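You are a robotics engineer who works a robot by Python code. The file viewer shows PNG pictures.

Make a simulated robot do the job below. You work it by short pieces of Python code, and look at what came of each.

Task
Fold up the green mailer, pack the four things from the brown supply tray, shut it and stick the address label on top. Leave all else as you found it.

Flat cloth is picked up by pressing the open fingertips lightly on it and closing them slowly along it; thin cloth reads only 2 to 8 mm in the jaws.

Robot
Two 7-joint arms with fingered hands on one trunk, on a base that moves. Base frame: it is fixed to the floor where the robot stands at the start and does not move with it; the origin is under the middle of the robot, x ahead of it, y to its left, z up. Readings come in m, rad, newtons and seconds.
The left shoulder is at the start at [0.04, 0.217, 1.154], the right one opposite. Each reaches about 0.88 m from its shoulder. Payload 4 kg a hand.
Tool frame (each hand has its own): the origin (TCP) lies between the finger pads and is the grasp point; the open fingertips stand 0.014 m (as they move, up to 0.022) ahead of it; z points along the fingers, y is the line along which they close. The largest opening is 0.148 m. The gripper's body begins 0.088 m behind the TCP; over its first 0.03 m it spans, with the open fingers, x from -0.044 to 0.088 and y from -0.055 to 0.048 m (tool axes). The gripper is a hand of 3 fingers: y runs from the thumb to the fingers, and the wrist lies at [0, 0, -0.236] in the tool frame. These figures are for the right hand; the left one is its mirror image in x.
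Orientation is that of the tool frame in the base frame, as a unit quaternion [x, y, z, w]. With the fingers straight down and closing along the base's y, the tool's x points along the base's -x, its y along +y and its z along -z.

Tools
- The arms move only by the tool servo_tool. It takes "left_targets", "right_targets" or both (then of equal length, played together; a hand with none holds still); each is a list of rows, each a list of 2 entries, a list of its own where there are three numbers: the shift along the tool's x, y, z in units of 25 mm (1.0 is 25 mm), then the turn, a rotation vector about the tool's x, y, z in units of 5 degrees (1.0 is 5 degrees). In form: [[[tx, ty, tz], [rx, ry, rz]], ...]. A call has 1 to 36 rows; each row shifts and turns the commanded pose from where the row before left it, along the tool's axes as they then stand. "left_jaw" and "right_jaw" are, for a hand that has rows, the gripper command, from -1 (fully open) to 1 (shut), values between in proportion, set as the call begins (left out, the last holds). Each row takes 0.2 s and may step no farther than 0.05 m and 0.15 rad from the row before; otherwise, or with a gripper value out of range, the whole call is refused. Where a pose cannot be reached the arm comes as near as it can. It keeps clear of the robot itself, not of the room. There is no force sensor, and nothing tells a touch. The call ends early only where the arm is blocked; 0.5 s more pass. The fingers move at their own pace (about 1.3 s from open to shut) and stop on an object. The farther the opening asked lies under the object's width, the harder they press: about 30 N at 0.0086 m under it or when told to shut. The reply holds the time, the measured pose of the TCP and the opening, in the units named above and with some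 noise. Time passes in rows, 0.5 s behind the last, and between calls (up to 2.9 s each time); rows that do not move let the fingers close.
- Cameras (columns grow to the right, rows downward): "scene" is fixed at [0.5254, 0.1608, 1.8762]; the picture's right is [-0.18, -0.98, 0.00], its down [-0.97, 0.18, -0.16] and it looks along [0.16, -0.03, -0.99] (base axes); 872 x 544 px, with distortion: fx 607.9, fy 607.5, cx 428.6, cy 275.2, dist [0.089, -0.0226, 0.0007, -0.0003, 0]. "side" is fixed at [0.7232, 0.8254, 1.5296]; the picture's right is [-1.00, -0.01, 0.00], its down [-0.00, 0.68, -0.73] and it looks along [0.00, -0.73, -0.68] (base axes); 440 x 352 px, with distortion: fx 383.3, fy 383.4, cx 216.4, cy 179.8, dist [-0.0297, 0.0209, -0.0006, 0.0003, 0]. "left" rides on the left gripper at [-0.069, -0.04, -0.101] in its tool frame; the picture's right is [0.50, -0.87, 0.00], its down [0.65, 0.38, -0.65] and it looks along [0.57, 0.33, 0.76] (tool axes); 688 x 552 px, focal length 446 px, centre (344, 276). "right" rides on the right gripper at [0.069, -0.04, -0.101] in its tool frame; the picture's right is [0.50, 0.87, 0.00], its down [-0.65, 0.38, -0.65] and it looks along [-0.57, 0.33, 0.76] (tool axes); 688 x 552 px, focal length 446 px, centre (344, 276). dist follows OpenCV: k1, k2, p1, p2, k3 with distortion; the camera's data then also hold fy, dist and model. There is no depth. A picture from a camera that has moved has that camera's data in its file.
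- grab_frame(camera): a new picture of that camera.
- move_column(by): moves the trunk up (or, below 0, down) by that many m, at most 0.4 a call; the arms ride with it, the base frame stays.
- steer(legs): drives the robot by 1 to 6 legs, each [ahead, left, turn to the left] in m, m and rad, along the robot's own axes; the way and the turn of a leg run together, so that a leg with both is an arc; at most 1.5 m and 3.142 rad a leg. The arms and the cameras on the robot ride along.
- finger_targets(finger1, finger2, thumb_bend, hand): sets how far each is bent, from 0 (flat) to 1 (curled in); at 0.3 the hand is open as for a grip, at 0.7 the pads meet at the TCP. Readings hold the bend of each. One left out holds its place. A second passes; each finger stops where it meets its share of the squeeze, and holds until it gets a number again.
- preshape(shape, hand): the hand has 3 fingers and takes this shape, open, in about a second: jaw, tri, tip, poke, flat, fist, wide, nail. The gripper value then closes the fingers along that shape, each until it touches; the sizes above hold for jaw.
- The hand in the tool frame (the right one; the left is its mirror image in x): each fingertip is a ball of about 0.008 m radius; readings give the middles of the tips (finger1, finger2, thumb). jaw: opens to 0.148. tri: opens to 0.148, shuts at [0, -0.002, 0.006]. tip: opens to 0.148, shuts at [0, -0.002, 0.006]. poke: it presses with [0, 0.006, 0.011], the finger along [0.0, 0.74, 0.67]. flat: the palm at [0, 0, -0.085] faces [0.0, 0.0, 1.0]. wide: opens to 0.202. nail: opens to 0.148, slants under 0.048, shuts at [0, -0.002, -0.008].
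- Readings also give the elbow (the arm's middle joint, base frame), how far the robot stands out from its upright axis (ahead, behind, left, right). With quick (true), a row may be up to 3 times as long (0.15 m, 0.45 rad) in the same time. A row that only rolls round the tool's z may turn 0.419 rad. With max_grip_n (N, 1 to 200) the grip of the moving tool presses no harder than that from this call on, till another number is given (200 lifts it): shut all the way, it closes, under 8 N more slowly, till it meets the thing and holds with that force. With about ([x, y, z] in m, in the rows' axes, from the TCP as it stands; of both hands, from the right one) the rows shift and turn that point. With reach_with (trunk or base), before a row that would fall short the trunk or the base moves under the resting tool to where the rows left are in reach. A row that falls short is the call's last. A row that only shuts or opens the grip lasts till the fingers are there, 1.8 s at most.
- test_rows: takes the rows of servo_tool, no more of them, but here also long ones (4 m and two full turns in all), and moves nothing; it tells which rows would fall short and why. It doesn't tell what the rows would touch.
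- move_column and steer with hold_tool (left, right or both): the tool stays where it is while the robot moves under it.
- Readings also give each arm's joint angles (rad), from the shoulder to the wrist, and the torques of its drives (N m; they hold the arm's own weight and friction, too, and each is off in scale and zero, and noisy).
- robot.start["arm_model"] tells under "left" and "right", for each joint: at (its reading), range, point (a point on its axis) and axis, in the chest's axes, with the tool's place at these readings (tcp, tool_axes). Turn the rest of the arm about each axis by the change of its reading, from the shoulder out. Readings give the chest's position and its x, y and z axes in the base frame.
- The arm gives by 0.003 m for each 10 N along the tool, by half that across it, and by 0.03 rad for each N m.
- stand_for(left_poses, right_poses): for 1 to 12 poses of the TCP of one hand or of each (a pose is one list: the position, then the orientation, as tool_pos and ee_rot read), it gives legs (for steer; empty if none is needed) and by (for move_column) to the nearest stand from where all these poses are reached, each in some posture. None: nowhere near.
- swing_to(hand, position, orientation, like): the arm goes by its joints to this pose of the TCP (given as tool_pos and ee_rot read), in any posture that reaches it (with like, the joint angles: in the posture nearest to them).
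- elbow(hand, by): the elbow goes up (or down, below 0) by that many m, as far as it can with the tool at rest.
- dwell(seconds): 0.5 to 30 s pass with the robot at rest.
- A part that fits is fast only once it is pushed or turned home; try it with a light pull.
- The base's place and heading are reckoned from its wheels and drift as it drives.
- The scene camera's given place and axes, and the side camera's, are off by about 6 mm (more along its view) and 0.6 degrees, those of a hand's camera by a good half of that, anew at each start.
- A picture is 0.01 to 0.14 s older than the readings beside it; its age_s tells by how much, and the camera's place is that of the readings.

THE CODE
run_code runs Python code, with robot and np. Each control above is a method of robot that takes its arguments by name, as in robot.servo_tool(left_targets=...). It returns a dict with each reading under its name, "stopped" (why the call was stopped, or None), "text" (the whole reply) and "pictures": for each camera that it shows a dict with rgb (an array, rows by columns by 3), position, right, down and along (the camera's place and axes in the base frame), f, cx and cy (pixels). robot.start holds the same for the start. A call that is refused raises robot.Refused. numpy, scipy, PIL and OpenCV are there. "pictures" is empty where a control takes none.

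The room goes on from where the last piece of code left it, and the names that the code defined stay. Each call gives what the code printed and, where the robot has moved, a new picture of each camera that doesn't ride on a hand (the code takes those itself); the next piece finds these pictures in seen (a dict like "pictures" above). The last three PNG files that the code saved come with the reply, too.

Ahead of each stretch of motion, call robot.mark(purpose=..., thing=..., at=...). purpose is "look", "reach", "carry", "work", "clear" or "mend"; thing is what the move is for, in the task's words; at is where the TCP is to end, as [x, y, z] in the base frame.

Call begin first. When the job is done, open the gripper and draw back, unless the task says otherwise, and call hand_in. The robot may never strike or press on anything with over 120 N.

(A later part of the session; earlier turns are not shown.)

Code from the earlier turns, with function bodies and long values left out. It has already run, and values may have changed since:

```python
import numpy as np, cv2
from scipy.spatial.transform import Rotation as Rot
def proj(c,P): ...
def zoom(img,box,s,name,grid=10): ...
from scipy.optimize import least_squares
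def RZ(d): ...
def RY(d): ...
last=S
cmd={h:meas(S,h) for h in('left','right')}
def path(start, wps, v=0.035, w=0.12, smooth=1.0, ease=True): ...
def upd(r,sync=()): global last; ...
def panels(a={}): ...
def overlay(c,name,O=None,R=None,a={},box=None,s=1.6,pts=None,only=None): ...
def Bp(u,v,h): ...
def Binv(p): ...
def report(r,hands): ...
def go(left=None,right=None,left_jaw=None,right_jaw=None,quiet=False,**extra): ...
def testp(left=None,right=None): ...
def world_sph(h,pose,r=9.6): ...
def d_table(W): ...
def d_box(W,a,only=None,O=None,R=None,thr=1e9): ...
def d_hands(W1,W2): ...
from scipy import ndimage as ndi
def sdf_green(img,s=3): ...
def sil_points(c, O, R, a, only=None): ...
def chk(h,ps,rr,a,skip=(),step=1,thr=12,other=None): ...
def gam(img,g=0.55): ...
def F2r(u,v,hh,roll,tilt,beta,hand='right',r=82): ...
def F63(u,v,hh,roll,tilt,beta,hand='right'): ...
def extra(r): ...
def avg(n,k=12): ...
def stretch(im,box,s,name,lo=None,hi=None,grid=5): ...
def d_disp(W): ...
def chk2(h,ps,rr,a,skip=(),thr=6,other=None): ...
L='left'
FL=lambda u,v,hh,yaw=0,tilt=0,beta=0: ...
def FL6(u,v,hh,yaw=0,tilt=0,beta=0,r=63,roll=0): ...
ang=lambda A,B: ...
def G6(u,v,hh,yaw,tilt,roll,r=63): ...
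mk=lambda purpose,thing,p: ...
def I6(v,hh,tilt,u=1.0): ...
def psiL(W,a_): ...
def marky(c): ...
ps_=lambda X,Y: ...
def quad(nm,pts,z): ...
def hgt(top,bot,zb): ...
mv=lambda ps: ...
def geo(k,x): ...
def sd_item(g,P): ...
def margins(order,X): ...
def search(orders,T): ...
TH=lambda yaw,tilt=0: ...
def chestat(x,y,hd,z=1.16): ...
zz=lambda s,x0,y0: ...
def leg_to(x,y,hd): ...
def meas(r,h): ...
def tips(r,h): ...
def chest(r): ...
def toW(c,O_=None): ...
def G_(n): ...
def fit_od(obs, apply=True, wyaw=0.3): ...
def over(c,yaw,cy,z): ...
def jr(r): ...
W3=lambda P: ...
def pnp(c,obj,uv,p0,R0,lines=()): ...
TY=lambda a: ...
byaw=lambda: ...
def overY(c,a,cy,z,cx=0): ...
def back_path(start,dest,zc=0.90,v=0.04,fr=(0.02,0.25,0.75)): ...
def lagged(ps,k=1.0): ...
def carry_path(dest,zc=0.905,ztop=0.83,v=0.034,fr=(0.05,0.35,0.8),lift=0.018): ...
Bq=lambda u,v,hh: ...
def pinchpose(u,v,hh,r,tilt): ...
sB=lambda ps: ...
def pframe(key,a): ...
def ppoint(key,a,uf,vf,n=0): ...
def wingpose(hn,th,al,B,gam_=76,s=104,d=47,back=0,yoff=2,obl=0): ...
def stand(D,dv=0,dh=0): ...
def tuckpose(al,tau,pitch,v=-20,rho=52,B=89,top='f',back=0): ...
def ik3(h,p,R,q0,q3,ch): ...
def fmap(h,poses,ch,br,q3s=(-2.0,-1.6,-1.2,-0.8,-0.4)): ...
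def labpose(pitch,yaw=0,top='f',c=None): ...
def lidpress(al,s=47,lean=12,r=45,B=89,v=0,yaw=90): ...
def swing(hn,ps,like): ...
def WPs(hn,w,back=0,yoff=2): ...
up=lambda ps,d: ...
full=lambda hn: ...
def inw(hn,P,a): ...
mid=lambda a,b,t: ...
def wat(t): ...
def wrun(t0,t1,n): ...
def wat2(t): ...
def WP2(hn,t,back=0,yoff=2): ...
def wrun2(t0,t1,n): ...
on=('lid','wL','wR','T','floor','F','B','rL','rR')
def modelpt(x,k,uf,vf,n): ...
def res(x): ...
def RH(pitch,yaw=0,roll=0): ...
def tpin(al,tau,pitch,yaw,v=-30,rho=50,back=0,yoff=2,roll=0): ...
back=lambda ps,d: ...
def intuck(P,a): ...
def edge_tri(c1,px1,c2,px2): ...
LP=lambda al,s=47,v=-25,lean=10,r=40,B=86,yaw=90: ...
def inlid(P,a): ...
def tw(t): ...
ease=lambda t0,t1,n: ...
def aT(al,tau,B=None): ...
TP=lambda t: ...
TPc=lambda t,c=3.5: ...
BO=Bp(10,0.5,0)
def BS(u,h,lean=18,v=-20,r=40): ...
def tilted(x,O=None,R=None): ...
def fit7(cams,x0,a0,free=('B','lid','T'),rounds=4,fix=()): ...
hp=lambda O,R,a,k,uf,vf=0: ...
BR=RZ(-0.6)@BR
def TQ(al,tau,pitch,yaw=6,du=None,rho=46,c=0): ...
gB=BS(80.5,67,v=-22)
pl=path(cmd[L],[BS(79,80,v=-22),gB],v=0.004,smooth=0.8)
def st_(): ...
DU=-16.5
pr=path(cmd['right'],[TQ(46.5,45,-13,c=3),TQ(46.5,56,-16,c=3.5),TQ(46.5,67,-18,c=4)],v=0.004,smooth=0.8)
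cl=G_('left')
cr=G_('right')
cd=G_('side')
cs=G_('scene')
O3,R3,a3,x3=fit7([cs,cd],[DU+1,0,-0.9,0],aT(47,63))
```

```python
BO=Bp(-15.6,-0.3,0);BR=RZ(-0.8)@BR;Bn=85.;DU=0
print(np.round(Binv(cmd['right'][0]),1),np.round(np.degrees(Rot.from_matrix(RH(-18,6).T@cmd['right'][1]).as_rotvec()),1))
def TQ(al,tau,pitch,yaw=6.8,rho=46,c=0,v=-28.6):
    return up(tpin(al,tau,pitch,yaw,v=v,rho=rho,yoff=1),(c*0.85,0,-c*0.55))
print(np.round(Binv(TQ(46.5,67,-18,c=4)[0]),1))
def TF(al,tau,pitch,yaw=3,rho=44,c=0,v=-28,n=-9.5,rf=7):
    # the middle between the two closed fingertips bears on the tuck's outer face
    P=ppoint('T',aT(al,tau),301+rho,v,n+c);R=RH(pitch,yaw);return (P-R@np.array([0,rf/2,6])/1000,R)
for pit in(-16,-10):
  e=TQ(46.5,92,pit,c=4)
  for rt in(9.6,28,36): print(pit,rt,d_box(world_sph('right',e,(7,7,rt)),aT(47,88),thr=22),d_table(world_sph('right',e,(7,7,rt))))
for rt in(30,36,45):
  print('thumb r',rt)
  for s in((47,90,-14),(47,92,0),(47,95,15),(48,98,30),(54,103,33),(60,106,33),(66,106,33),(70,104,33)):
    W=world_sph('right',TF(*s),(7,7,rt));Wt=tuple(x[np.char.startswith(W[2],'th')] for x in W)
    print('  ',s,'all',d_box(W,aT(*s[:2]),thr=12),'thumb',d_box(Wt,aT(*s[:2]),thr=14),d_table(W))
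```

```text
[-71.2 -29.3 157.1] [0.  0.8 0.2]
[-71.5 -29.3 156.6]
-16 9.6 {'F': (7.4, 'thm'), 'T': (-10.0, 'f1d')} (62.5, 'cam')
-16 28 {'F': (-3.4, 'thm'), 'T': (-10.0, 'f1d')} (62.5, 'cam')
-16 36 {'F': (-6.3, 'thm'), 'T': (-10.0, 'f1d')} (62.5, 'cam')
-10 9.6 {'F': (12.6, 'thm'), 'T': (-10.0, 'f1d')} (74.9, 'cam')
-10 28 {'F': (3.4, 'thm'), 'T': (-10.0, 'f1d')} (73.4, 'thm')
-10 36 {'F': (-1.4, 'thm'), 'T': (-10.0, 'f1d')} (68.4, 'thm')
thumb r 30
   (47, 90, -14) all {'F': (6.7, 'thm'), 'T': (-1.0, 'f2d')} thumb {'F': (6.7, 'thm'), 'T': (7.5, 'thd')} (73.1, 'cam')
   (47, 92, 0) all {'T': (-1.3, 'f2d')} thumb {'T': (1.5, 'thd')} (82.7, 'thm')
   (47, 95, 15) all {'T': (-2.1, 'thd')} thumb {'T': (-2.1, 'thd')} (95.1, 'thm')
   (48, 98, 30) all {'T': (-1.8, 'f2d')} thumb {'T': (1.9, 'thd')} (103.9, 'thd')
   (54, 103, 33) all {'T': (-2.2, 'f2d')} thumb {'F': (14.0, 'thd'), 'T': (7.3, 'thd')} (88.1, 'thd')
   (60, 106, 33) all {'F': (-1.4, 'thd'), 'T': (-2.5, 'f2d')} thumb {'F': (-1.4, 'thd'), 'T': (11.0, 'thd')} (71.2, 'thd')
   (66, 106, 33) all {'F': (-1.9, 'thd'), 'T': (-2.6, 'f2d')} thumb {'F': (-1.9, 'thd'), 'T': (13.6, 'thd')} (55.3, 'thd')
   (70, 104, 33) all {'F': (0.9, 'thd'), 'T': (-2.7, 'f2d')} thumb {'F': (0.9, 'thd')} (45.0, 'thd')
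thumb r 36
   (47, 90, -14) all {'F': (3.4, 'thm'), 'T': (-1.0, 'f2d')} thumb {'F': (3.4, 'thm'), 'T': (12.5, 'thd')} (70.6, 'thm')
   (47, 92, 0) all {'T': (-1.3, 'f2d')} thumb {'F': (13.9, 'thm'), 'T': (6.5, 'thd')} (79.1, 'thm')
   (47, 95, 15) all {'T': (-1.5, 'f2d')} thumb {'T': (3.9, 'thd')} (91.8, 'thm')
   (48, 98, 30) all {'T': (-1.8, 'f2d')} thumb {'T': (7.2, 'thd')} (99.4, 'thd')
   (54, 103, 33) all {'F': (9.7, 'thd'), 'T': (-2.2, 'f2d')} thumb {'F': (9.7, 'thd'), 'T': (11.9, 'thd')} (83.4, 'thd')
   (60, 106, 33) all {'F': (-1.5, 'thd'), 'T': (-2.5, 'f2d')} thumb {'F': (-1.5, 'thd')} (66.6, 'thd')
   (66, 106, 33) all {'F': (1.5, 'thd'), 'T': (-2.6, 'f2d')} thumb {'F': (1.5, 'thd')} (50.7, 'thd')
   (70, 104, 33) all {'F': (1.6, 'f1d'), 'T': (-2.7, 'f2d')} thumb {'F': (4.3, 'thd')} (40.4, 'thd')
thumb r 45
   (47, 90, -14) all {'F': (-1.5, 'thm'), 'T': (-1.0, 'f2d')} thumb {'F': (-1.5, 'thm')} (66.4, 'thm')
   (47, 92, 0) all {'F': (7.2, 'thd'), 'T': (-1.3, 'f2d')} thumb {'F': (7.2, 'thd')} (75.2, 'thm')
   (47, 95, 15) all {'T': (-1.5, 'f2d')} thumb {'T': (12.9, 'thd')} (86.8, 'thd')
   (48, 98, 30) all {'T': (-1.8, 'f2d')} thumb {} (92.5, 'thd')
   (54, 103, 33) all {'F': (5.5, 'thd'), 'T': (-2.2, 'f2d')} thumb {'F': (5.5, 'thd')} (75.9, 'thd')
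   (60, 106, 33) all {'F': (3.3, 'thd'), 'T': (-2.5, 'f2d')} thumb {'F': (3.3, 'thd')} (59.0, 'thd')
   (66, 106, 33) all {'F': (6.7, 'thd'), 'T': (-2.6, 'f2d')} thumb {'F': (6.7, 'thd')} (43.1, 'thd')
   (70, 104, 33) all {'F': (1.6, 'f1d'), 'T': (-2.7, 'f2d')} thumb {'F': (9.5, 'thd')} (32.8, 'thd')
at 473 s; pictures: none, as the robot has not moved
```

```python
pr=path(cmd['right'],[TQ(46,80,-14,c=4.5),TQ(45.3,92,-8,c=5)],v=0.0035,smooth=0.8);print(len(pr),testp(None,pr))
print(d_box(world_sph('right',pr[-1],(7,7,40)),aT(45.5,87),thr=22))
mk('work','fold in the tuck flap of the mailer lid',pr[-1][0])
r=go(None,pr,max_grip_n=12);report(last,(L,))
print(last['right_bend'],last['left_bend'])
cl=G_('left');cr=G_('right');cd=G_('side');cs=G_('scene')
O3,R3,a3,x3=fit7([cs,cd],[0,0,0,0],aT(46,86))
overlay(cr,'r.png',O3,R3,a3,s=1.3,only=on)
overlay(cd,'d.png',O3,R3,a3,box=(190,60,330,240),s=4.5)
st_()
```

```text
7 every row is in reach
{'F': (-0.5, 'thm'), 'T': (-10.0, 'f2d')}
TEXT ["right joints allow a turn about the tool's z of: [1.571, -6.283]"]
right T [0.5657 0.0958 0.9319] lag mm(T) [-6.2  0.3  7.3] deg [ 0.8 -1.8 -0.2] w 0.0029 q [ 1.06  0.39 -1.94  2.05 -0.09 -2.17  2.54]
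left T [0.74   0.1318 0.8648] lag mm(T) [ 0.4 -1.4  4.9] deg [ 0.1 -0.2 -0.3] w 0.0638 q [ 1.57 -0.19 -2.01  0.54  2.09 -1.31 -1.99]
[0.69, 0.7, 0.69] [0.53, 0.53, 0.52]
inl 0.49 du dv yaw tilt [3.  0.1 0.5 0.7] {'B': 84.7, 'lid': 50.6, 'T': 85.7}
[[96.8, 11.8, 72.4], [98.2, -57.1, 71.9], [154.3, -21.3, 91.6]] [[-60.5, -20.7, 159.9], [-59.6, -31.2, 161.5], [-56.4, -26.8, 141.1]]
alpha 45.3 hinge [85.8  0.8 74.7] crease [-22.8  -0.1 179.6] edge [-72.8  -0.6 135. ] front top [-77.3  -0.6  73. ]
at 475 s; pictures: scene, side, r.png, d.png
```

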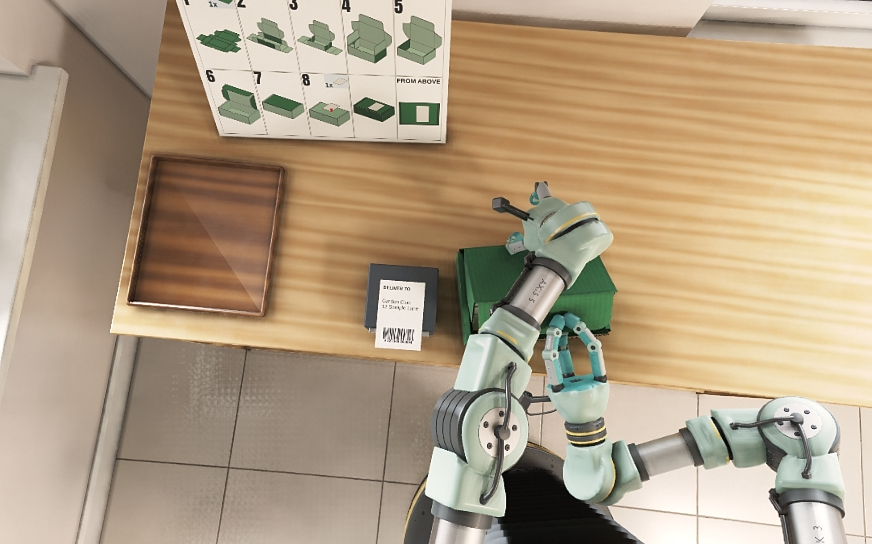

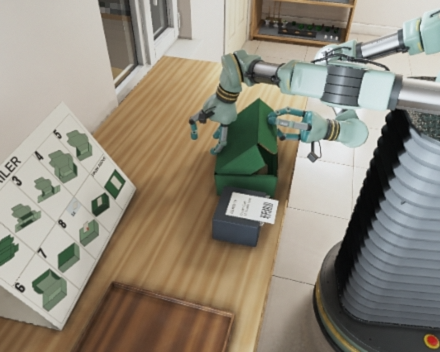

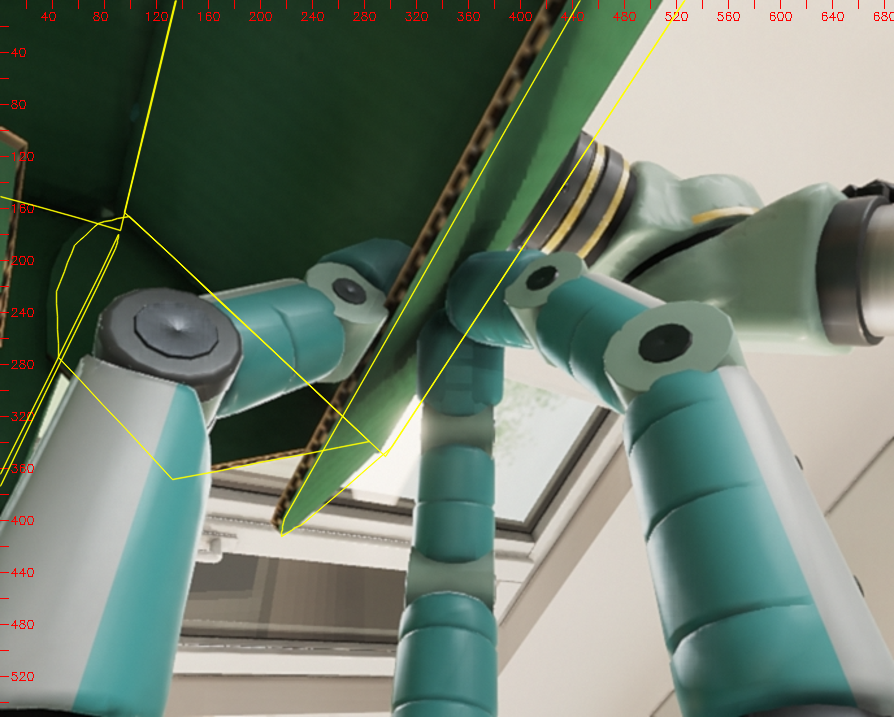

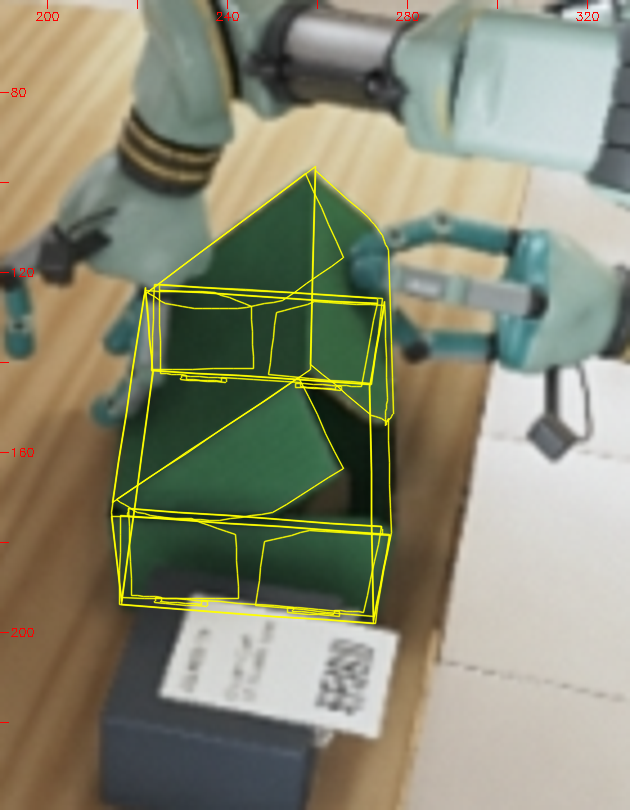

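```python
cdm=avg('side',10);cdm['rgb']=cdm['rgb'].astype(np.uint8)
zoom(gam(cdm['rgb'],0.75),(200,90,310,205),8,'d.png')
O4,R4,a4,x4=fit7([cs,cdm],[0,0,0,-4],aT(48,86))
overlay(cdm,'a.png',O4,R4,a4,box=(200,90,310,205),s=7)
overlay(cl,'l.png',O4,R4,a4,s=1.3,only=on)
```

```text
inl 0.49 du dv yaw tilt [2.9 0.1 0.5 0.6] {'B': 84.7, 'lid': 50.7, 'T': 85.7}
at 475 s; pictures: d.png, a.png, l.png
```

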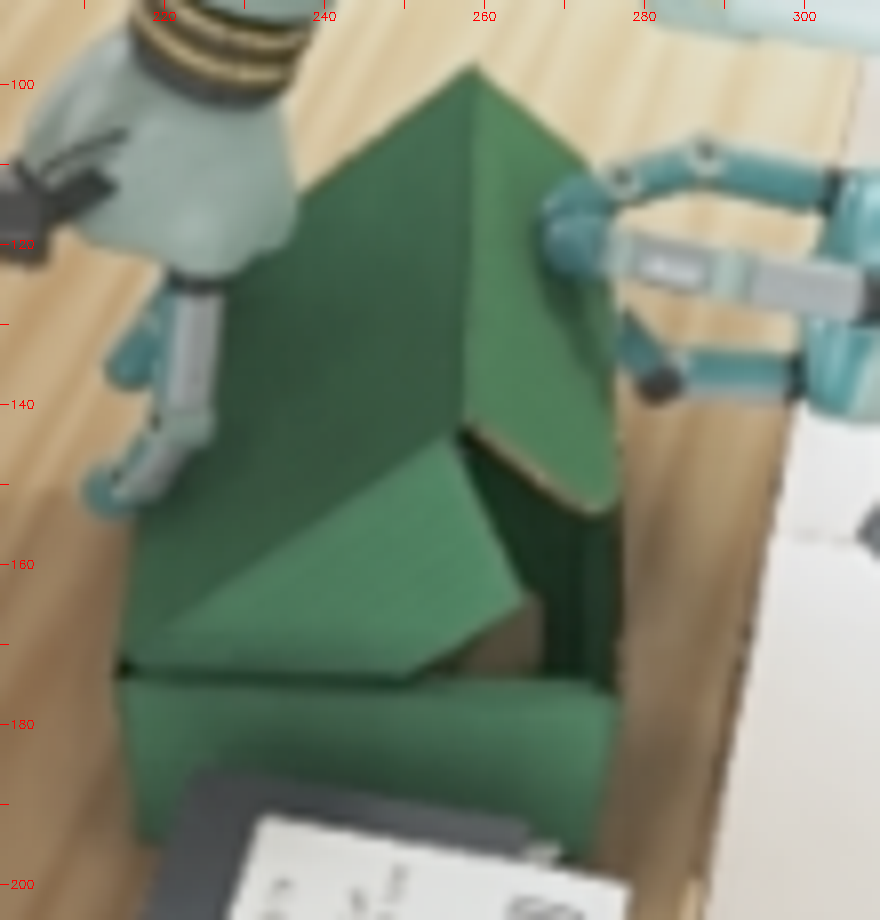

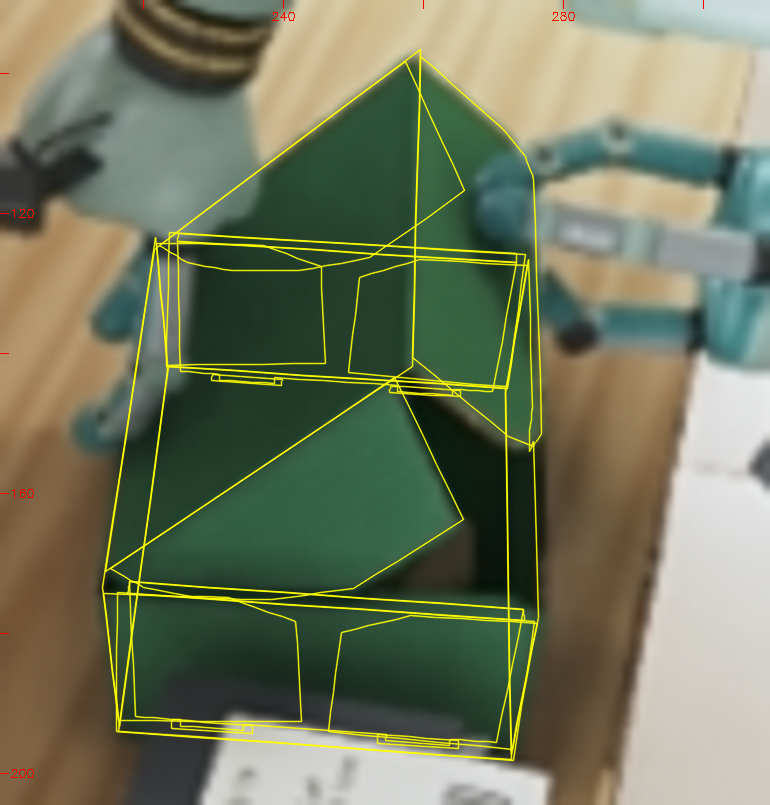

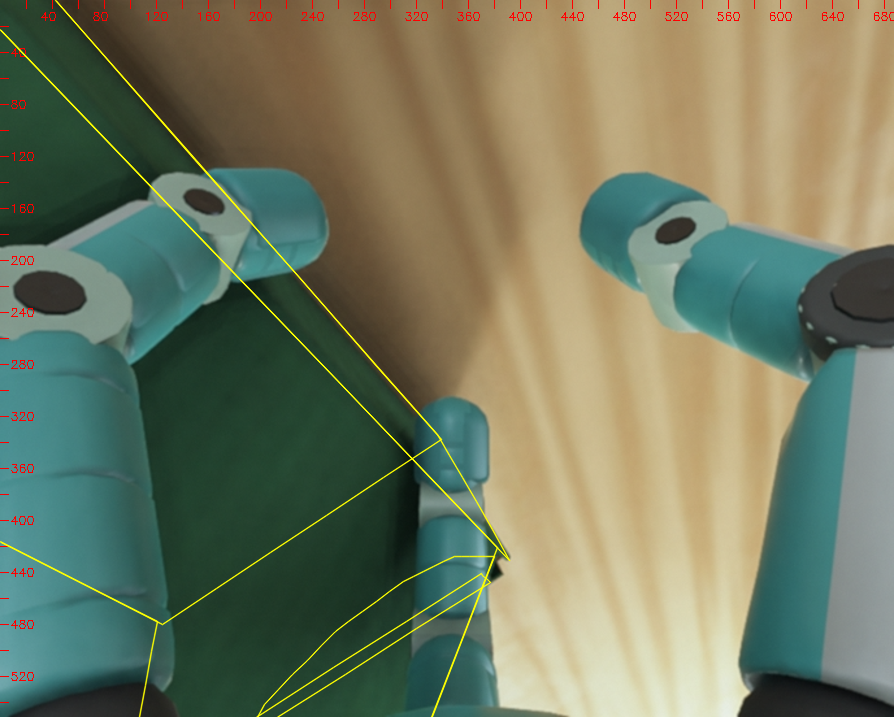

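```python
def backtilt(du,t):
    piv=Bp(du+79,0,-3);Q=BR@RY(t);return piv+Q@np.array([-0.079,0,0.003]),Q
Ot,Rt=backtilt(-1,3);at={**aT(48.3,86),'B':86,'lid':52.3}
overlay(cdm,'a.png',Ot,Rt,at,box=(200,90,310,205),s=7)
m=meas(last,'right');print(np.round(Binv(m[0]),1),np.round(BR.T@m[1],2),last['right_fingertips'])
for rt in(11,25,30,36,40):
    W=world_sph('right',up(m,(2,0,-3)),(8,8,rt));Wt=tuple(x[np.char.startswith(W[2],'th')] for x in W)
    print(rt,d_box(Wt,at,O=Ot,R=Rt,thr=30))
print(intuck(tips(last,'right'),aT(45.3,86))-0)
```

```text
[-64.1 -27.9 150.9] [[-0.11 -0.17  0.98]
 [ 0.99 -0.02  0.11]
 [ 0.    0.99  0.17]] [[0.0068, 0.0081, 0.0059], [-0.0037, 0.0097, 0.0059], [0.0002, -0.011, 0.006]]
11 {'F': (13.6, 'thm'), 'T': (-1.8, 'thd')}
25 {'F': (6.6, 'thm'), 'T': (10.1, 'thd')}
30 {'F': (4.1, 'thm'), 'T': (14.4, 'thd')}
36 {'F': (-0.0, 'thm'), 'T': (19.5, 'thd')}
40 {'F': (-2.4, 'thm'), 'T': (22.9, 'thd')}
[[ 40.  -20.7  -9.8]
 [ 38.3 -31.2 -10.4]
 [ 49.3 -26.8   7. ]]
at 475 s; pictures: a.png
```

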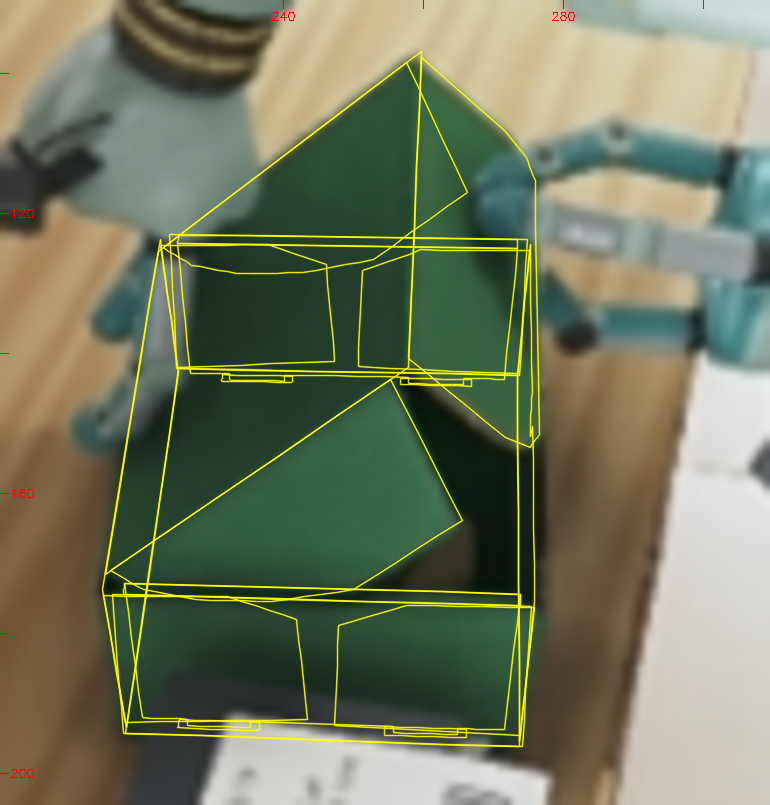

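```python
mk('work','tuck in the tuck flap of the mailer lid',cmd['right'][0])
r=upd(robot.finger_targets(thumb_bend=0.57,hand='right'));report(last,(L,'right'))
print(last['right_bend'],last['right_fingertips'])
cl=G_('left');cr=G_('right');cd=G_('side');cs=G_('scene')
O3,R3,a3,x3=fit7([cs,cd],[2,0,0.4,0],aT(46,88))
overlay(cr,'r.png',O3,R3,a3,s=1.3,only=on)
overlay(cd,'d.png',O3,R3,a3,box=(200,90,310,205),s=7)
st_()
```

```text
left T [0.7384 0.1311 0.864 ] lag mm(T) [-1.1 -2.1  4.1] deg [ 0.2  0.1 -0.4] w 0.0649 q [ 1.57 -0.18 -2.01  0.55  2.09 -1.32 -1.99]
right T [0.5689 0.0965 0.9279] lag mm(T) [-3.   1.1  3.3] deg [ 0.3 -0.5 -0.2] w 0.0307 q [ 1.06  0.39 -1.94  2.05 -0.07 -2.15  2.53]
[0.67, 0.69, 0.56] [[0.0089, 0.0102, 0.007], [-0.0044, 0.0109, 0.0074], [0.0001, -0.035, 0.0058]]
inl 0.52 du dv yaw tilt [0.  0.1 0.1 0.3] {'B': 85.3, 'lid': 48.1, 'T': 99.5}
[[93.7, 12.4, 71.1], [93.8, -56.2, 70.7], [152.6, -21.8, 90.5]] [[-56.5, -18.3, 158.1], [-54.7, -31.5, 158.8], [-50.0, -26.3, 113.2]]
alpha 43.5 hinge [82.6  0.2 73.5] crease [-21.8   0.1 182.6] edge [-62.   0. 129.] front top [-79.7   0.   73. ]
at 476 s; pictures: scene, side, r.png, d.png
```

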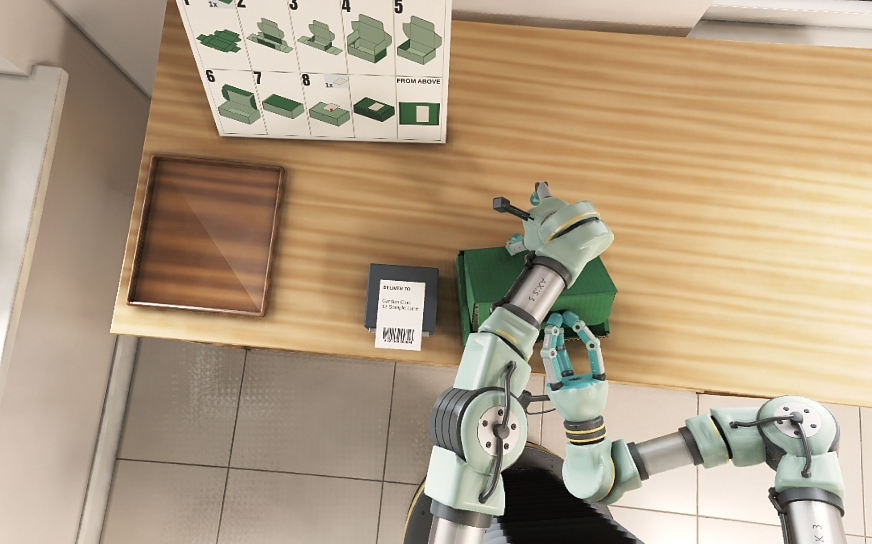

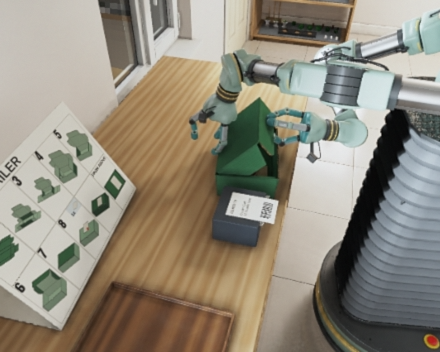

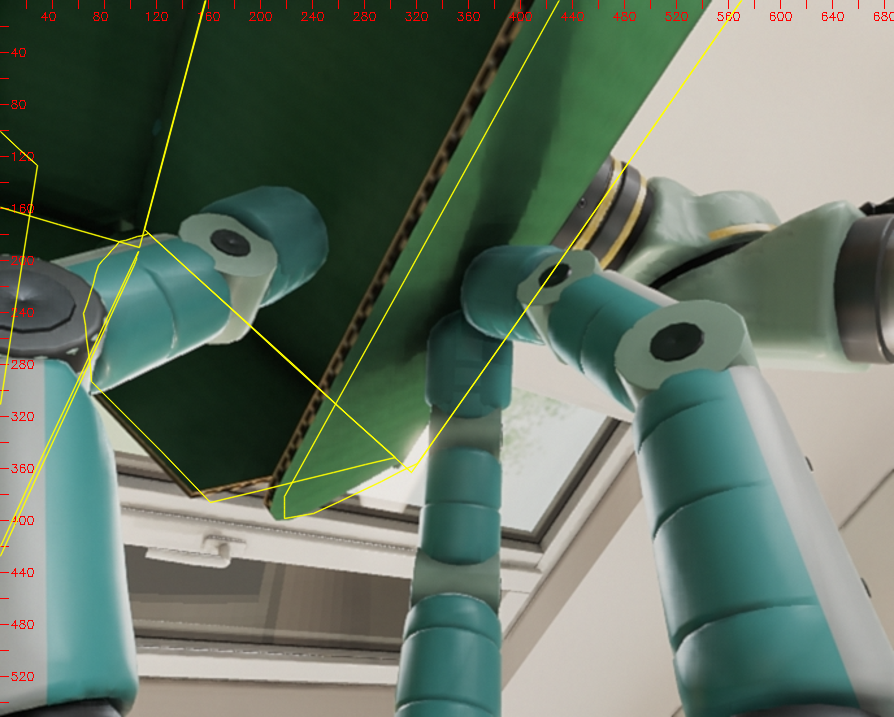

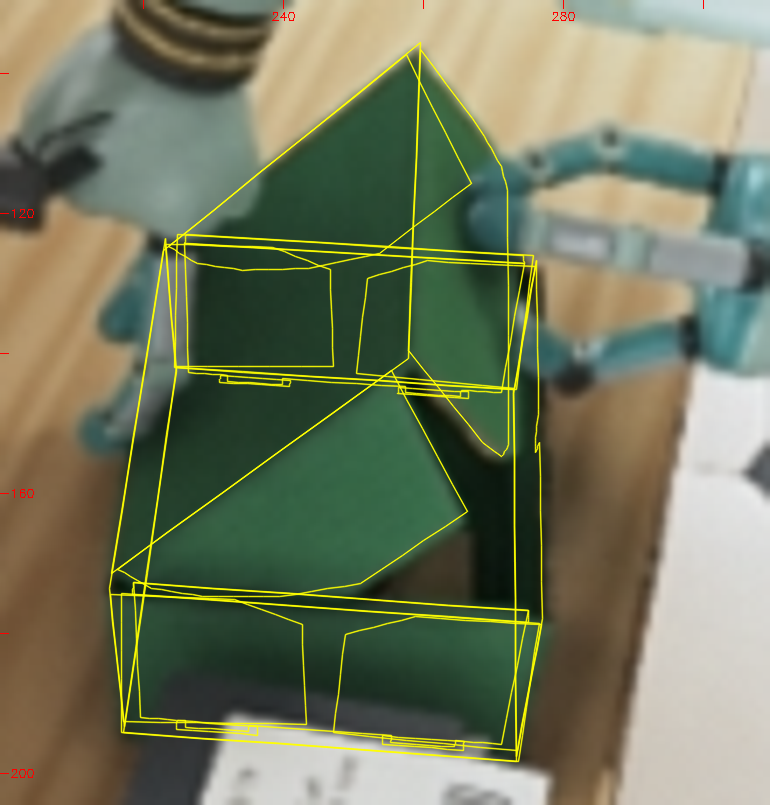

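```python
fm=np.mean(last['right_fingertips'][:2],0)
def TF(al,tau,pitch,yaw=6,rho=None,c=0,v=-25,n=-12):
    rho=37-0.14*((pitch+8)+(al+tau-141)) if rho is None else rho
    a=aT(al,tau);P=ppoint('T',a,301+rho,v,n);R=RH(pitch,yaw);d=ppoint('lid',a,150,v)-P;d/=np.linalg.norm(d)
    return (P-R@fm+d*c/1000,R)
print(np.round(Binv(cmd['right'][0]),1),np.round(Binv(TF(44.5,96.5,-8,6.8,c=4.4)[0]),1),np.round(Binv(meas(last,'right')[0]),1),np.round(Binv(TF(44.5,96.5,-8,6.8)[0]),1))
SG=[(44.5,96.5,-8),(45.5,99,9),(47,101,22),(50,103,32),(56,105,34),(62,107,34),(66,107,34),(70,105,34)]
for rt in(35,45,50):
  print('thumb',rt)
  for s in SG:
    W=world_sph('right',TF(*s),(14,12,rt));Wt=tuple(x[np.char.startswith(W[2],'th')] for x in W);a=aT(*s[:2])
    print('  ',s,'edge',hp(BO,BR,a,'T',368)[[0,2]],'tip',np.round(Binv(TF(*s)[0]+TF(*s)[1]@fm))[[0,2]],{k:v for k,v in d_box(W,a,thr=12).items() if v[1][0]!='t'},'thumb',d_box(Wt,a,thr=14),d_table(W))
print(testp(None,path(cmd['right'],[TF(*s,c=5) for s in SG[1:]],v=0.006)))
```

```text
[-58.1 -29.3 143.6] [-56.7 -27.9 145.4] [-60.8 -27.8 146.9] [-60.4 -27.9 147.8]
thumb 35
   (44.5, 96.5, -8) edge [-64.6 128.4] tip [-55. 159.] {'T': (-2.1, 'f2d')} thumb {'F': (7.0, 'thm'), 'T': (9.6, 'thd')} (77.0, 'thm')
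   (45.5, 99, 9) edge [-63.2 124. ] tip [-54. 158.] {'T': (-0.9, 'f2d')} thumb {'T': (0.1, 'thd')} (90.2, 'thm')
   (47, 101, 22) edge [-62.6 118.9] tip [-54. 155.] {'T': (0.2, 'f2d')} thumb {'T': (0.2, 'thd')} (101.3, 'thd')
   (50, 103, 32) edge [-62.7 110.1] tip [-56. 149.] {'T': (1.1, 'f2d')} thumb {'T': (7.5, 'thd')} (102.4, 'thd')
   (56, 105, 34) edge [-63.6  93.8] tip [-62. 134.] {'T': (1.5, 'f2d')} thumb {'T': (14.0, 'thd')} (89.1, 'thd')
   (62, 107, 34) edge [-62.7  77.8] tip [-67. 119.] {'T': (1.8, 'f2d')} thumb {'F': (5.7, 'thd')} (74.0, 'thd')
   (66, 107, 34) edge [-62.7  67.6] tip [-70. 109.] {'T': (1.9, 'f2d')} thumb {'F': (5.3, 'thd')} (64.0, 'thd')
   (70, 105, 34) edge [-64.4  57.6] tip [-73.  99.] {'T': (2.0, 'f2d')} thumb {'F': (8.7, 'thd')} (54.0, 'thd')
thumb 45
   (44.5, 96.5, -8) edge [-64.6 128.4] tip [-55. 159.] {'T': (-2.1, 'f2d')} thumb {'F': (2.2, 'thm')} (72.3, 'thm')
   (45.5, 99, 9) edge [-63.2 124. ] tip [-54. 158.] {'T': (-0.9, 'f2d')} thumb {'F': (13.3, 'thd'), 'T': (10.0, 'thd')} (86.1, 'thm')
   (47, 101, 22) edge [-62.6 118.9] tip [-54. 155.] {'T': (0.2, 'f2d')} thumb {'T': (9.4, 'thd')} (93.5, 'thd')
   (50, 103, 32) edge [-62.7 110.1] tip [-56. 149.] {'T': (1.1, 'f2d')} thumb {} (94.2, 'thd')
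   (56, 105, 34) edge [-63.6  93.8] tip [-62. 134.] {'T': (1.5, 'f2d')} thumb {'F': (11.1, 'thd')} (80.8, 'thd')
   (62, 107, 34) edge [-62.7  77.8] tip [-67. 119.] {'T': (1.8, 'f2d')} thumb {'F': (8.1, 'thd')} (65.7, 'thd')
   (66, 107, 34) edge [-62.7  67.6] tip [-70. 109.] {'T': (1.9, 'f2d')} thumb {'F': (11.2, 'thd')} (55.7, 'thd')
   (70, 105, 34) edge [-64.4  57.6] tip [-73.  99.] {'T': (2.0, 'f2d')} thumb {} (45.7, 'thd')
thumb 50
   (44.5, 96.5, -8) edge [-64.6 128.4] tip [-55. 159.] {'T': (-2.1, 'f2d')} thumb {'F': (0.8, 'thm')} (71.8, 'thm')
   (45.5, 99, 9) edge [-63.2 124. ] tip [-54. 158.] {'T': (-0.9, 'f2d')} thumb {'F': (10.5, 'thd')} (84.8, 'thd')
   (47, 101, 22) edge [-62.6 118.9] tip [-54. 155.] {'T': (0.2, 'f2d')} thumb {} (90.8, 'thd')
   (50, 103, 32) edge [-62.7 110.1] tip [-56. 149.] {'T': (1.1, 'f2d')} thumb {} (89.9, 'thd')
   (56, 105, 34) edge [-63.6  93.8] tip [-62. 134.] {'T': (1.5, 'f2d')} thumb {'F': (10.3, 'thd')} (76.7, 'thd')
   (62, 107, 34) edge [-62.7  77.8] tip [-67. 119.] {'T': (1.8, 'f2d')} thumb {'F': (11.0, 'thd')} (61.6, 'thd')
   (66, 107, 34) edge [-62.7  67.6] tip [-70. 109.] {'T': (1.9, 'f2d')} thumb {} (51.5, 'thd')
   (70, 105, 34) edge [-64.4  57.6] tip [-73.  99.] {'T': (2.0, 'f2d')} thumb {} (41.5, 'thd')
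every row is in reach
at 476 s; pictures: scene, side
```

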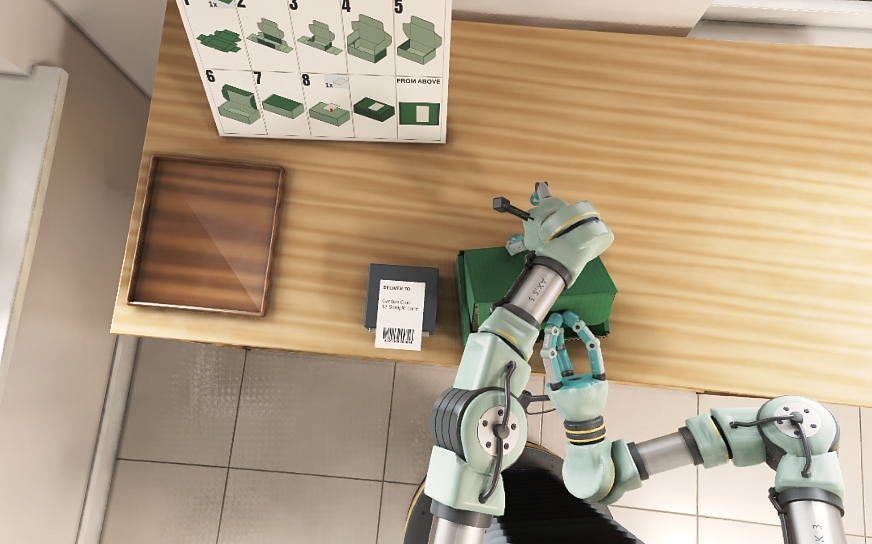

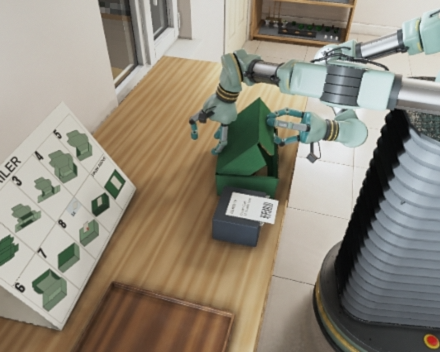

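```python
r=upd(robot.finger_targets(thumb_bend=0.505,hand='right'));print(last['right_bend'])
fm=np.mean(last['right_fingertips'][:2],0);print(fm)
SG=[(44.5,96.5,-8),(45.5,98,9),(47,100,22),(50,102,32),(57,104,34),(62,105,34),(66,105,34),(71,103,34)]
off=np.array([-1,-1,-1.5])
TFc=lambda s,c=4.6:up(TF(*s,c=c),off)
pr=path(cmd['right'],[TFc(s) for s in SG[1:5]],v=0.006,w=0.085);print(len(pr))
mk('work','tuck in the tuck flap of the mailer lid',TFc(SG[-1])[0])
r=go(None,pr);report(last,(L,))
print(last['right_bend'],last['right_fingertips'])
cl=G_('left');cr=G_('right');cd=G_('side');cs=G_('scene')
O3,R3,a3,x3=fit7([cs,cd],[1,0,0.2,0],aT(57,103))
overlay(cr,'r.png',O3,R3,a3,s=1.3,only=on)
overlay(cd,'d.png',O3,R3,a3,box=(200,90,310,205),s=7)
st_()
```

```text
[0.67, 0.69, 0.48]
[0.0022 0.0106 0.0072]
13
TEXT ["right joints allow a turn about the tool's z of: [1.745, -6.109]"]
right T [0.5561 0.0946 0.9102] lag mm(T) [-2.   1.6  5. ] deg [ 0.3 -0.7 -0. ] w 0.0391 q [ 1.14  0.41 -1.53  2.27  0.95 -2.19  2.29]
left T [0.7369 0.1322 0.8637] lag mm(T) [-2.7 -0.9  3.8] deg [ 0.2  0.1 -0.4] w 0.0642 q [ 1.57 -0.18 -2.01  0.55  2.09 -1.32 -1.98]
[0.67, 0.7, 0.5] [[0.0086, 0.0079, 0.0072], [-0.0036, 0.0098, 0.0056], [0.0001, -0.0452, 0.0059]]
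inl 0.47 du dv yaw tilt [0.1 0.2 0.1 0.6] {'B': 85.0, 'lid': 61.6, 'T': 111.1}
[[93.8, 13.7, 70.9], [94.1, -54.1, 70.7], [151.3, -20.4, 90.2]] [[-64.4, -17.9, 131.9], [-63.4, -30.1, 134.3], [-93.6, -29.4, 88.2]]
alpha 56.6 hinge [82.6  0.4 74.5] crease [-44.3   0.1 156.2] edge [-58.    0.1  90.6] front top [-80.    0.1  73. ]
at 480 s; pictures: scene, side, r.png, d.png
```

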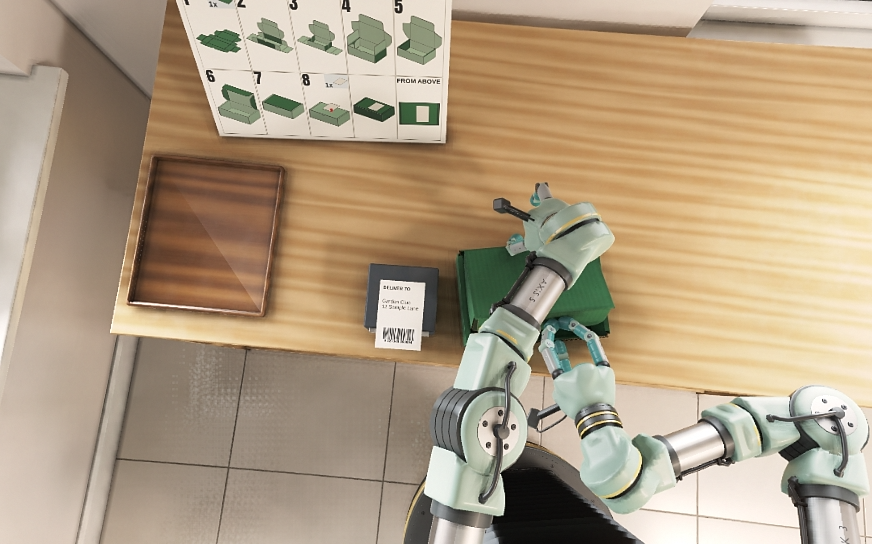

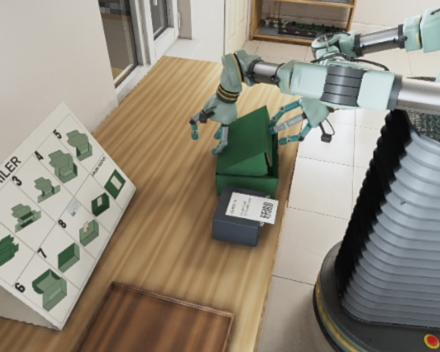

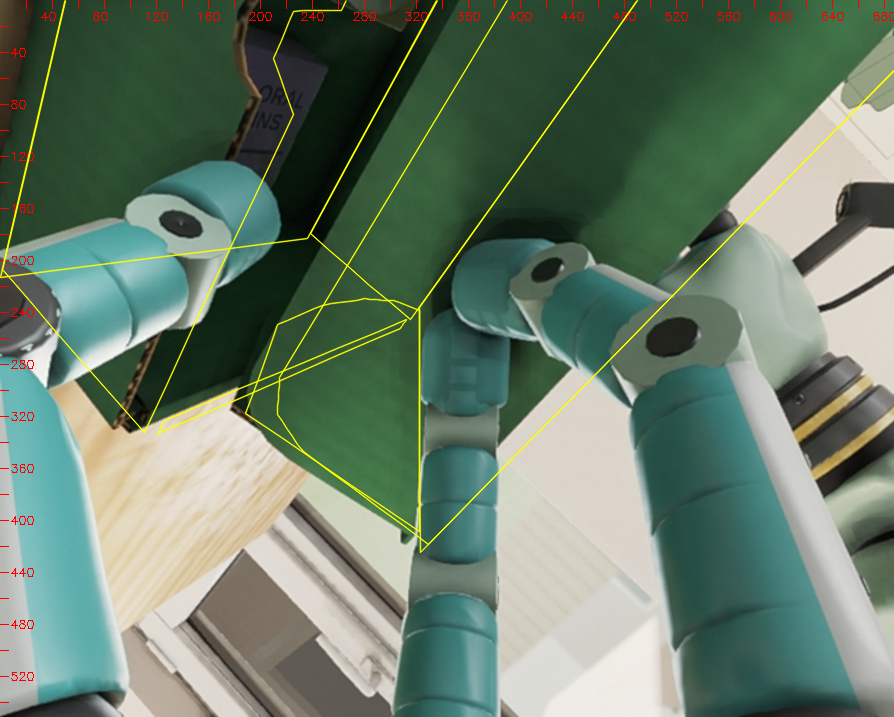

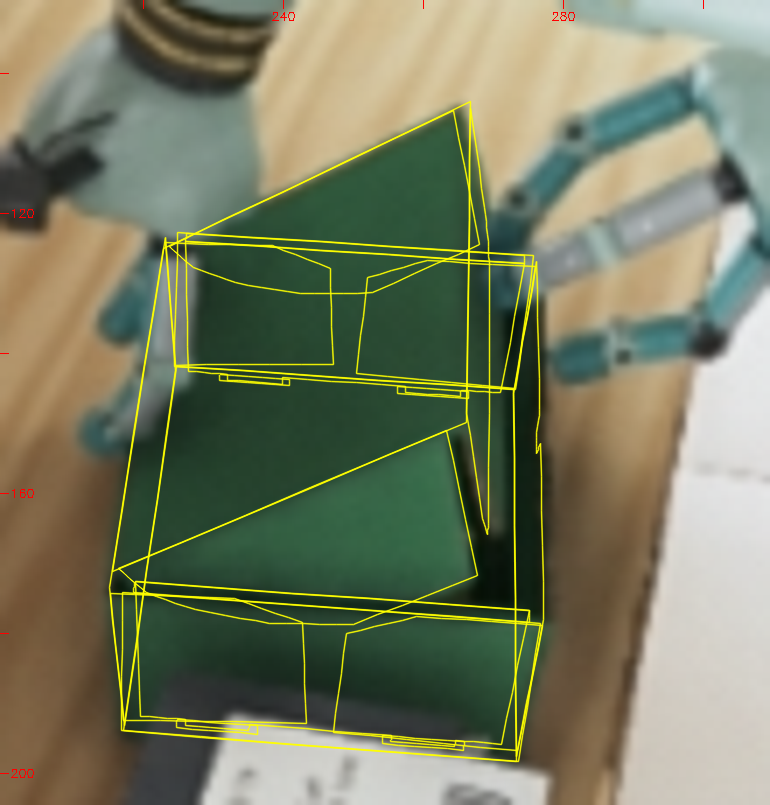

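```python
SG2=[(62,103,34),(67,102,34),(71,100,34),(75,96,34)]
for s in SG2:
    W=world_sph('right',TF(*s),(14,12,45));a=aT(*s[:2]);print(s,hp(BO,BR,a,'T',368)[[0,2]],np.round(Binv(TF(*s)[0]+TF(*s)[1]@fm))[[0,2]],d_box(W,a,thr=14,only=('F',)),d_table(W))
pr=path(cmd['right'],[TFc(s,4.3) for s in SG2],v=0.006,w=0.085);print(len(pr),testp(None,pr))
r=go(None,pr);report(last,(L,))
print(last['right_bend'],last['right_fingertips'])
cl=G_('left');cr=G_('right');cd=G_('side');cs=G_('scene')
O3,R3,a3,x3=fit7([cs,cd],[1,0,0.2,0],aT(74,100),free=('B','lid'))
overlay(cr,'r.png',O3,R3,a3,s=1.3,only=on)
zoom(gam(cd['rgb'],0.75),(200,90,310,205),7,'d.png')
st_()
```

```text
(62, 103, 34) [-67.3  78.9] [-69. 120.] {'F': (10.0, 'thd')} (66.4, 'thd')
(67, 102, 34) [-68.4  66. ] [-73. 107.] {} (53.8, 'thd')
(71, 100, 34) [-69.9  55.7] [-75.  97.] {'F': (12.5, 'f2d')} (43.7, 'thd')
(75, 96, 34) [-73.   45.6] [-79.  87.] {'F': (2.5, 'f2d')} (33.6, 'thd')
9 every row is in reach
TEXT ["right joints allow a turn about the tool's z of: [1.745, -6.109]"]
right T [0.5449 0.0914 0.8645] lag mm(T) [1.4 0.9 3. ] deg [ 0.3 -0.2 -0.1] w 0.0389 q [ 1.07  0.42 -1.61  2.24  0.8  -2.13  2.29]
left T [0.7374 0.1331 0.8624] lag mm(T) [-2.2 -0.1  2.5] deg [ 0.2  0.2 -0.4] w 0.0643 q [ 1.57 -0.18 -2.01  0.56  2.09 -1.31 -1.98]
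[0.67, 0.7, 0.5] [[0.0086, 0.0079, 0.0072], [-0.0036, 0.0098, 0.0056], [0.0001, -0.0452, 0.0059]]
inl 0.48 du dv yaw tilt [ 0.2  0.2 -0.   0.3] {'B': 85.3, 'lid': 64.5}
[[94.3, 14.0, 70.3], [93.8, -53.4, 70.9], [152.0, -19.7, 88.9]] [[-75.9, -19.2, 86.1], [-74.9, -31.4, 88.5], [-105.4, -30.7, 42.6]]
alpha 59.8 hinge [82.7  0.2 73.6] crease [-48.2   0.3 148.8] edge [-71.    0.3  85.8] front top [-79.5   0.3  73. ]
at 482 s; pictures: scene, side, r.png, d.png
```

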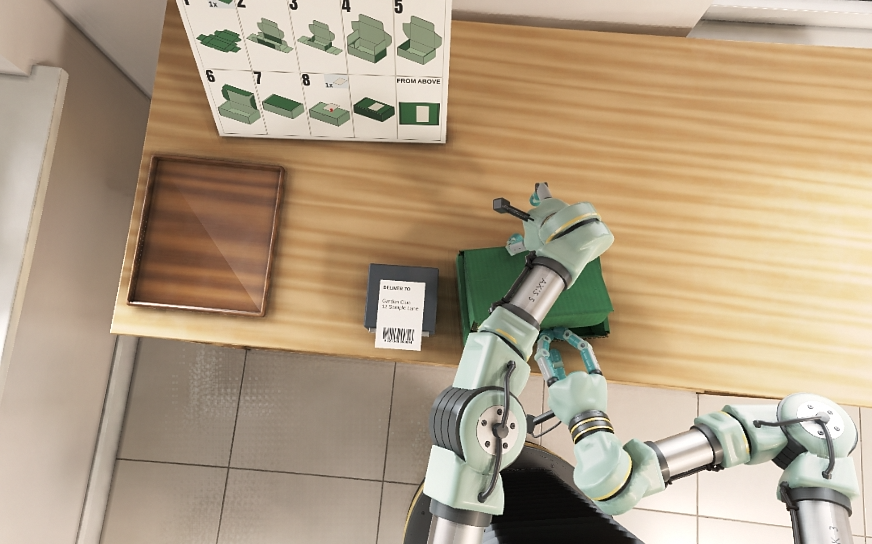

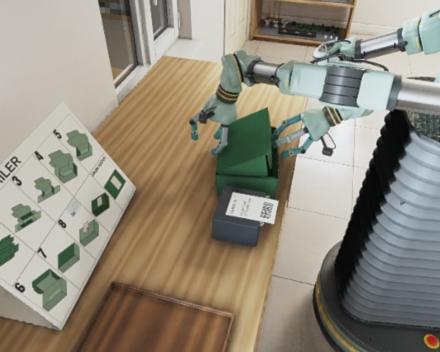

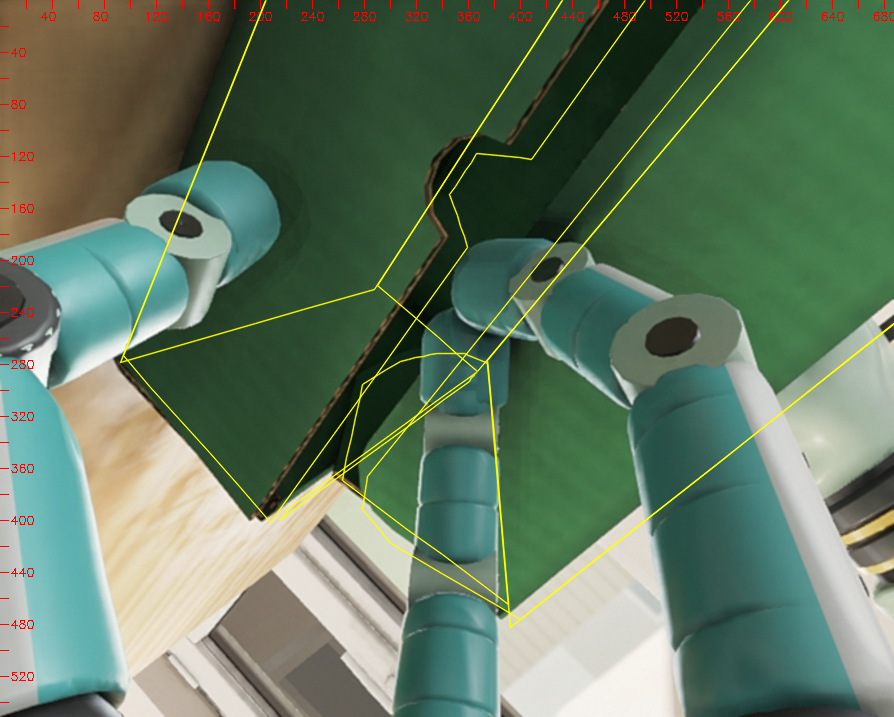

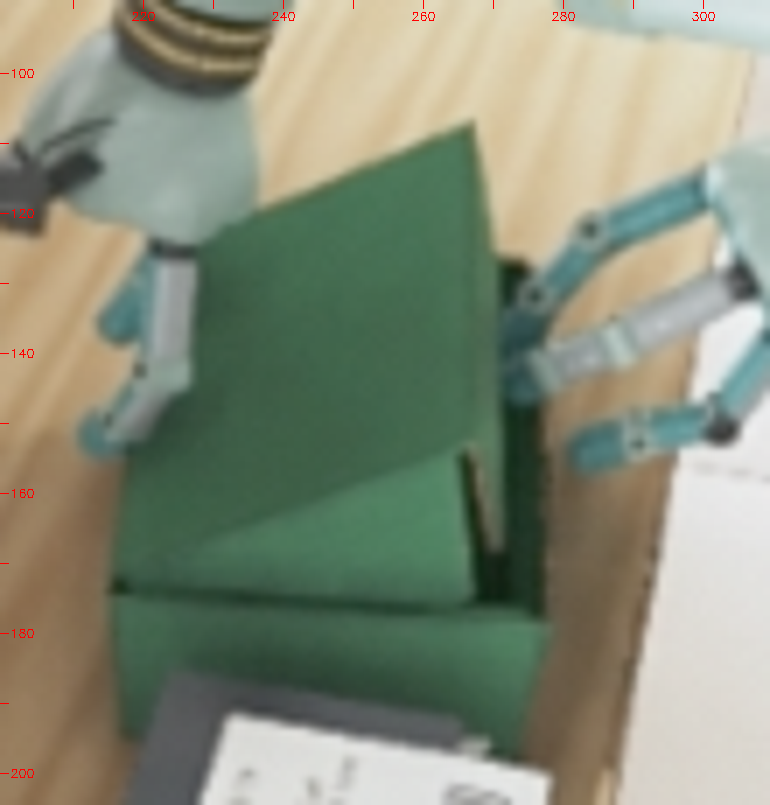

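```python
fm=np.mean(last['right_fingertips'][:2],0);tm=np.array(last['right_fingertips'][2])
def FT(u,h,pitch,yaw=6,v=-25): R=RH(pitch,yaw);return (Bp(u,v,h)-R@fm,R)
def TH(al,tau,rho,pitch,yaw=6,v=-27,n=-10.5):
    R=RH(pitch,yaw);return (ppoint('T',aT(al,tau),301+rho,v,n)-R@tm,R)
rel=[FT(-86,102,38),FT(-96,124,45),FT(-95,165,55)]
pr=path(cmd['right'],rel,v=0.011,w=0.09);print(len(pr))
rr=(12,10.5,45)
for s in((60,65,40,56),(60,85,40,48),(60,105,38,42),(66,104,38,40),(72,100,38,36)):
    p=TH(*s);a=aT(*s[:2]);W=world_sph('right',p,rr)
    print(s,'fingers in lid',inlid(p[0]+p[1]@fm,a),d_box(W,a,thr=12),d_hands(W,world_sph(L,cmd[L],40)))
print(testp(None,pr+[TH(60,65,40,56),TH(50,65,40,62),TH(60,105,38,42),TH(72,100,38,36)]))
chk('right',pr,rr,aT(60,100),skip=('T',),thr=8)
```

```text
10
(60, 65, 40, 56) fingers in lid [153.7 -19.9 -16.3] {'lid': (4.4, 'f2d'), 'T': (-0.3, 'thd')} (57, 'palm', 'wrist')
(60, 85, 40, 48) fingers in lid [148.2 -20.4 -12.1] {'lid': (-0.8, 'f1d'), 'T': (-0.5, 'thd')} (67, 'f2d', 'palm')
(60, 105, 38, 42) fingers in lid [140.  -20.8 -13.1] {'lid': (0.2, 'f1d'), 'T': (-0.6, 'thd')} (60, 'f2d', 'palm')
(66, 104, 38, 40) fingers in lid [137.  -20.9 -12.2] {'lid': (-0.5, 'f1d'), 'T': (-0.7, 'thd')} (68, 'f2d', 'palm')
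(72, 100, 38, 36) fingers in lid [138.  -21.3 -11.9] {'F': (0.7, 'thd'), 'lid': (-0.8, 'f2d'), 'T': (-0.8, 'thd')} (80, 'f2d', 'palm')
every row is in reach
0 [-89. -29.  85.] {'F': (3.9, 'f2d')}
at 482 s; pictures: scene, side
```

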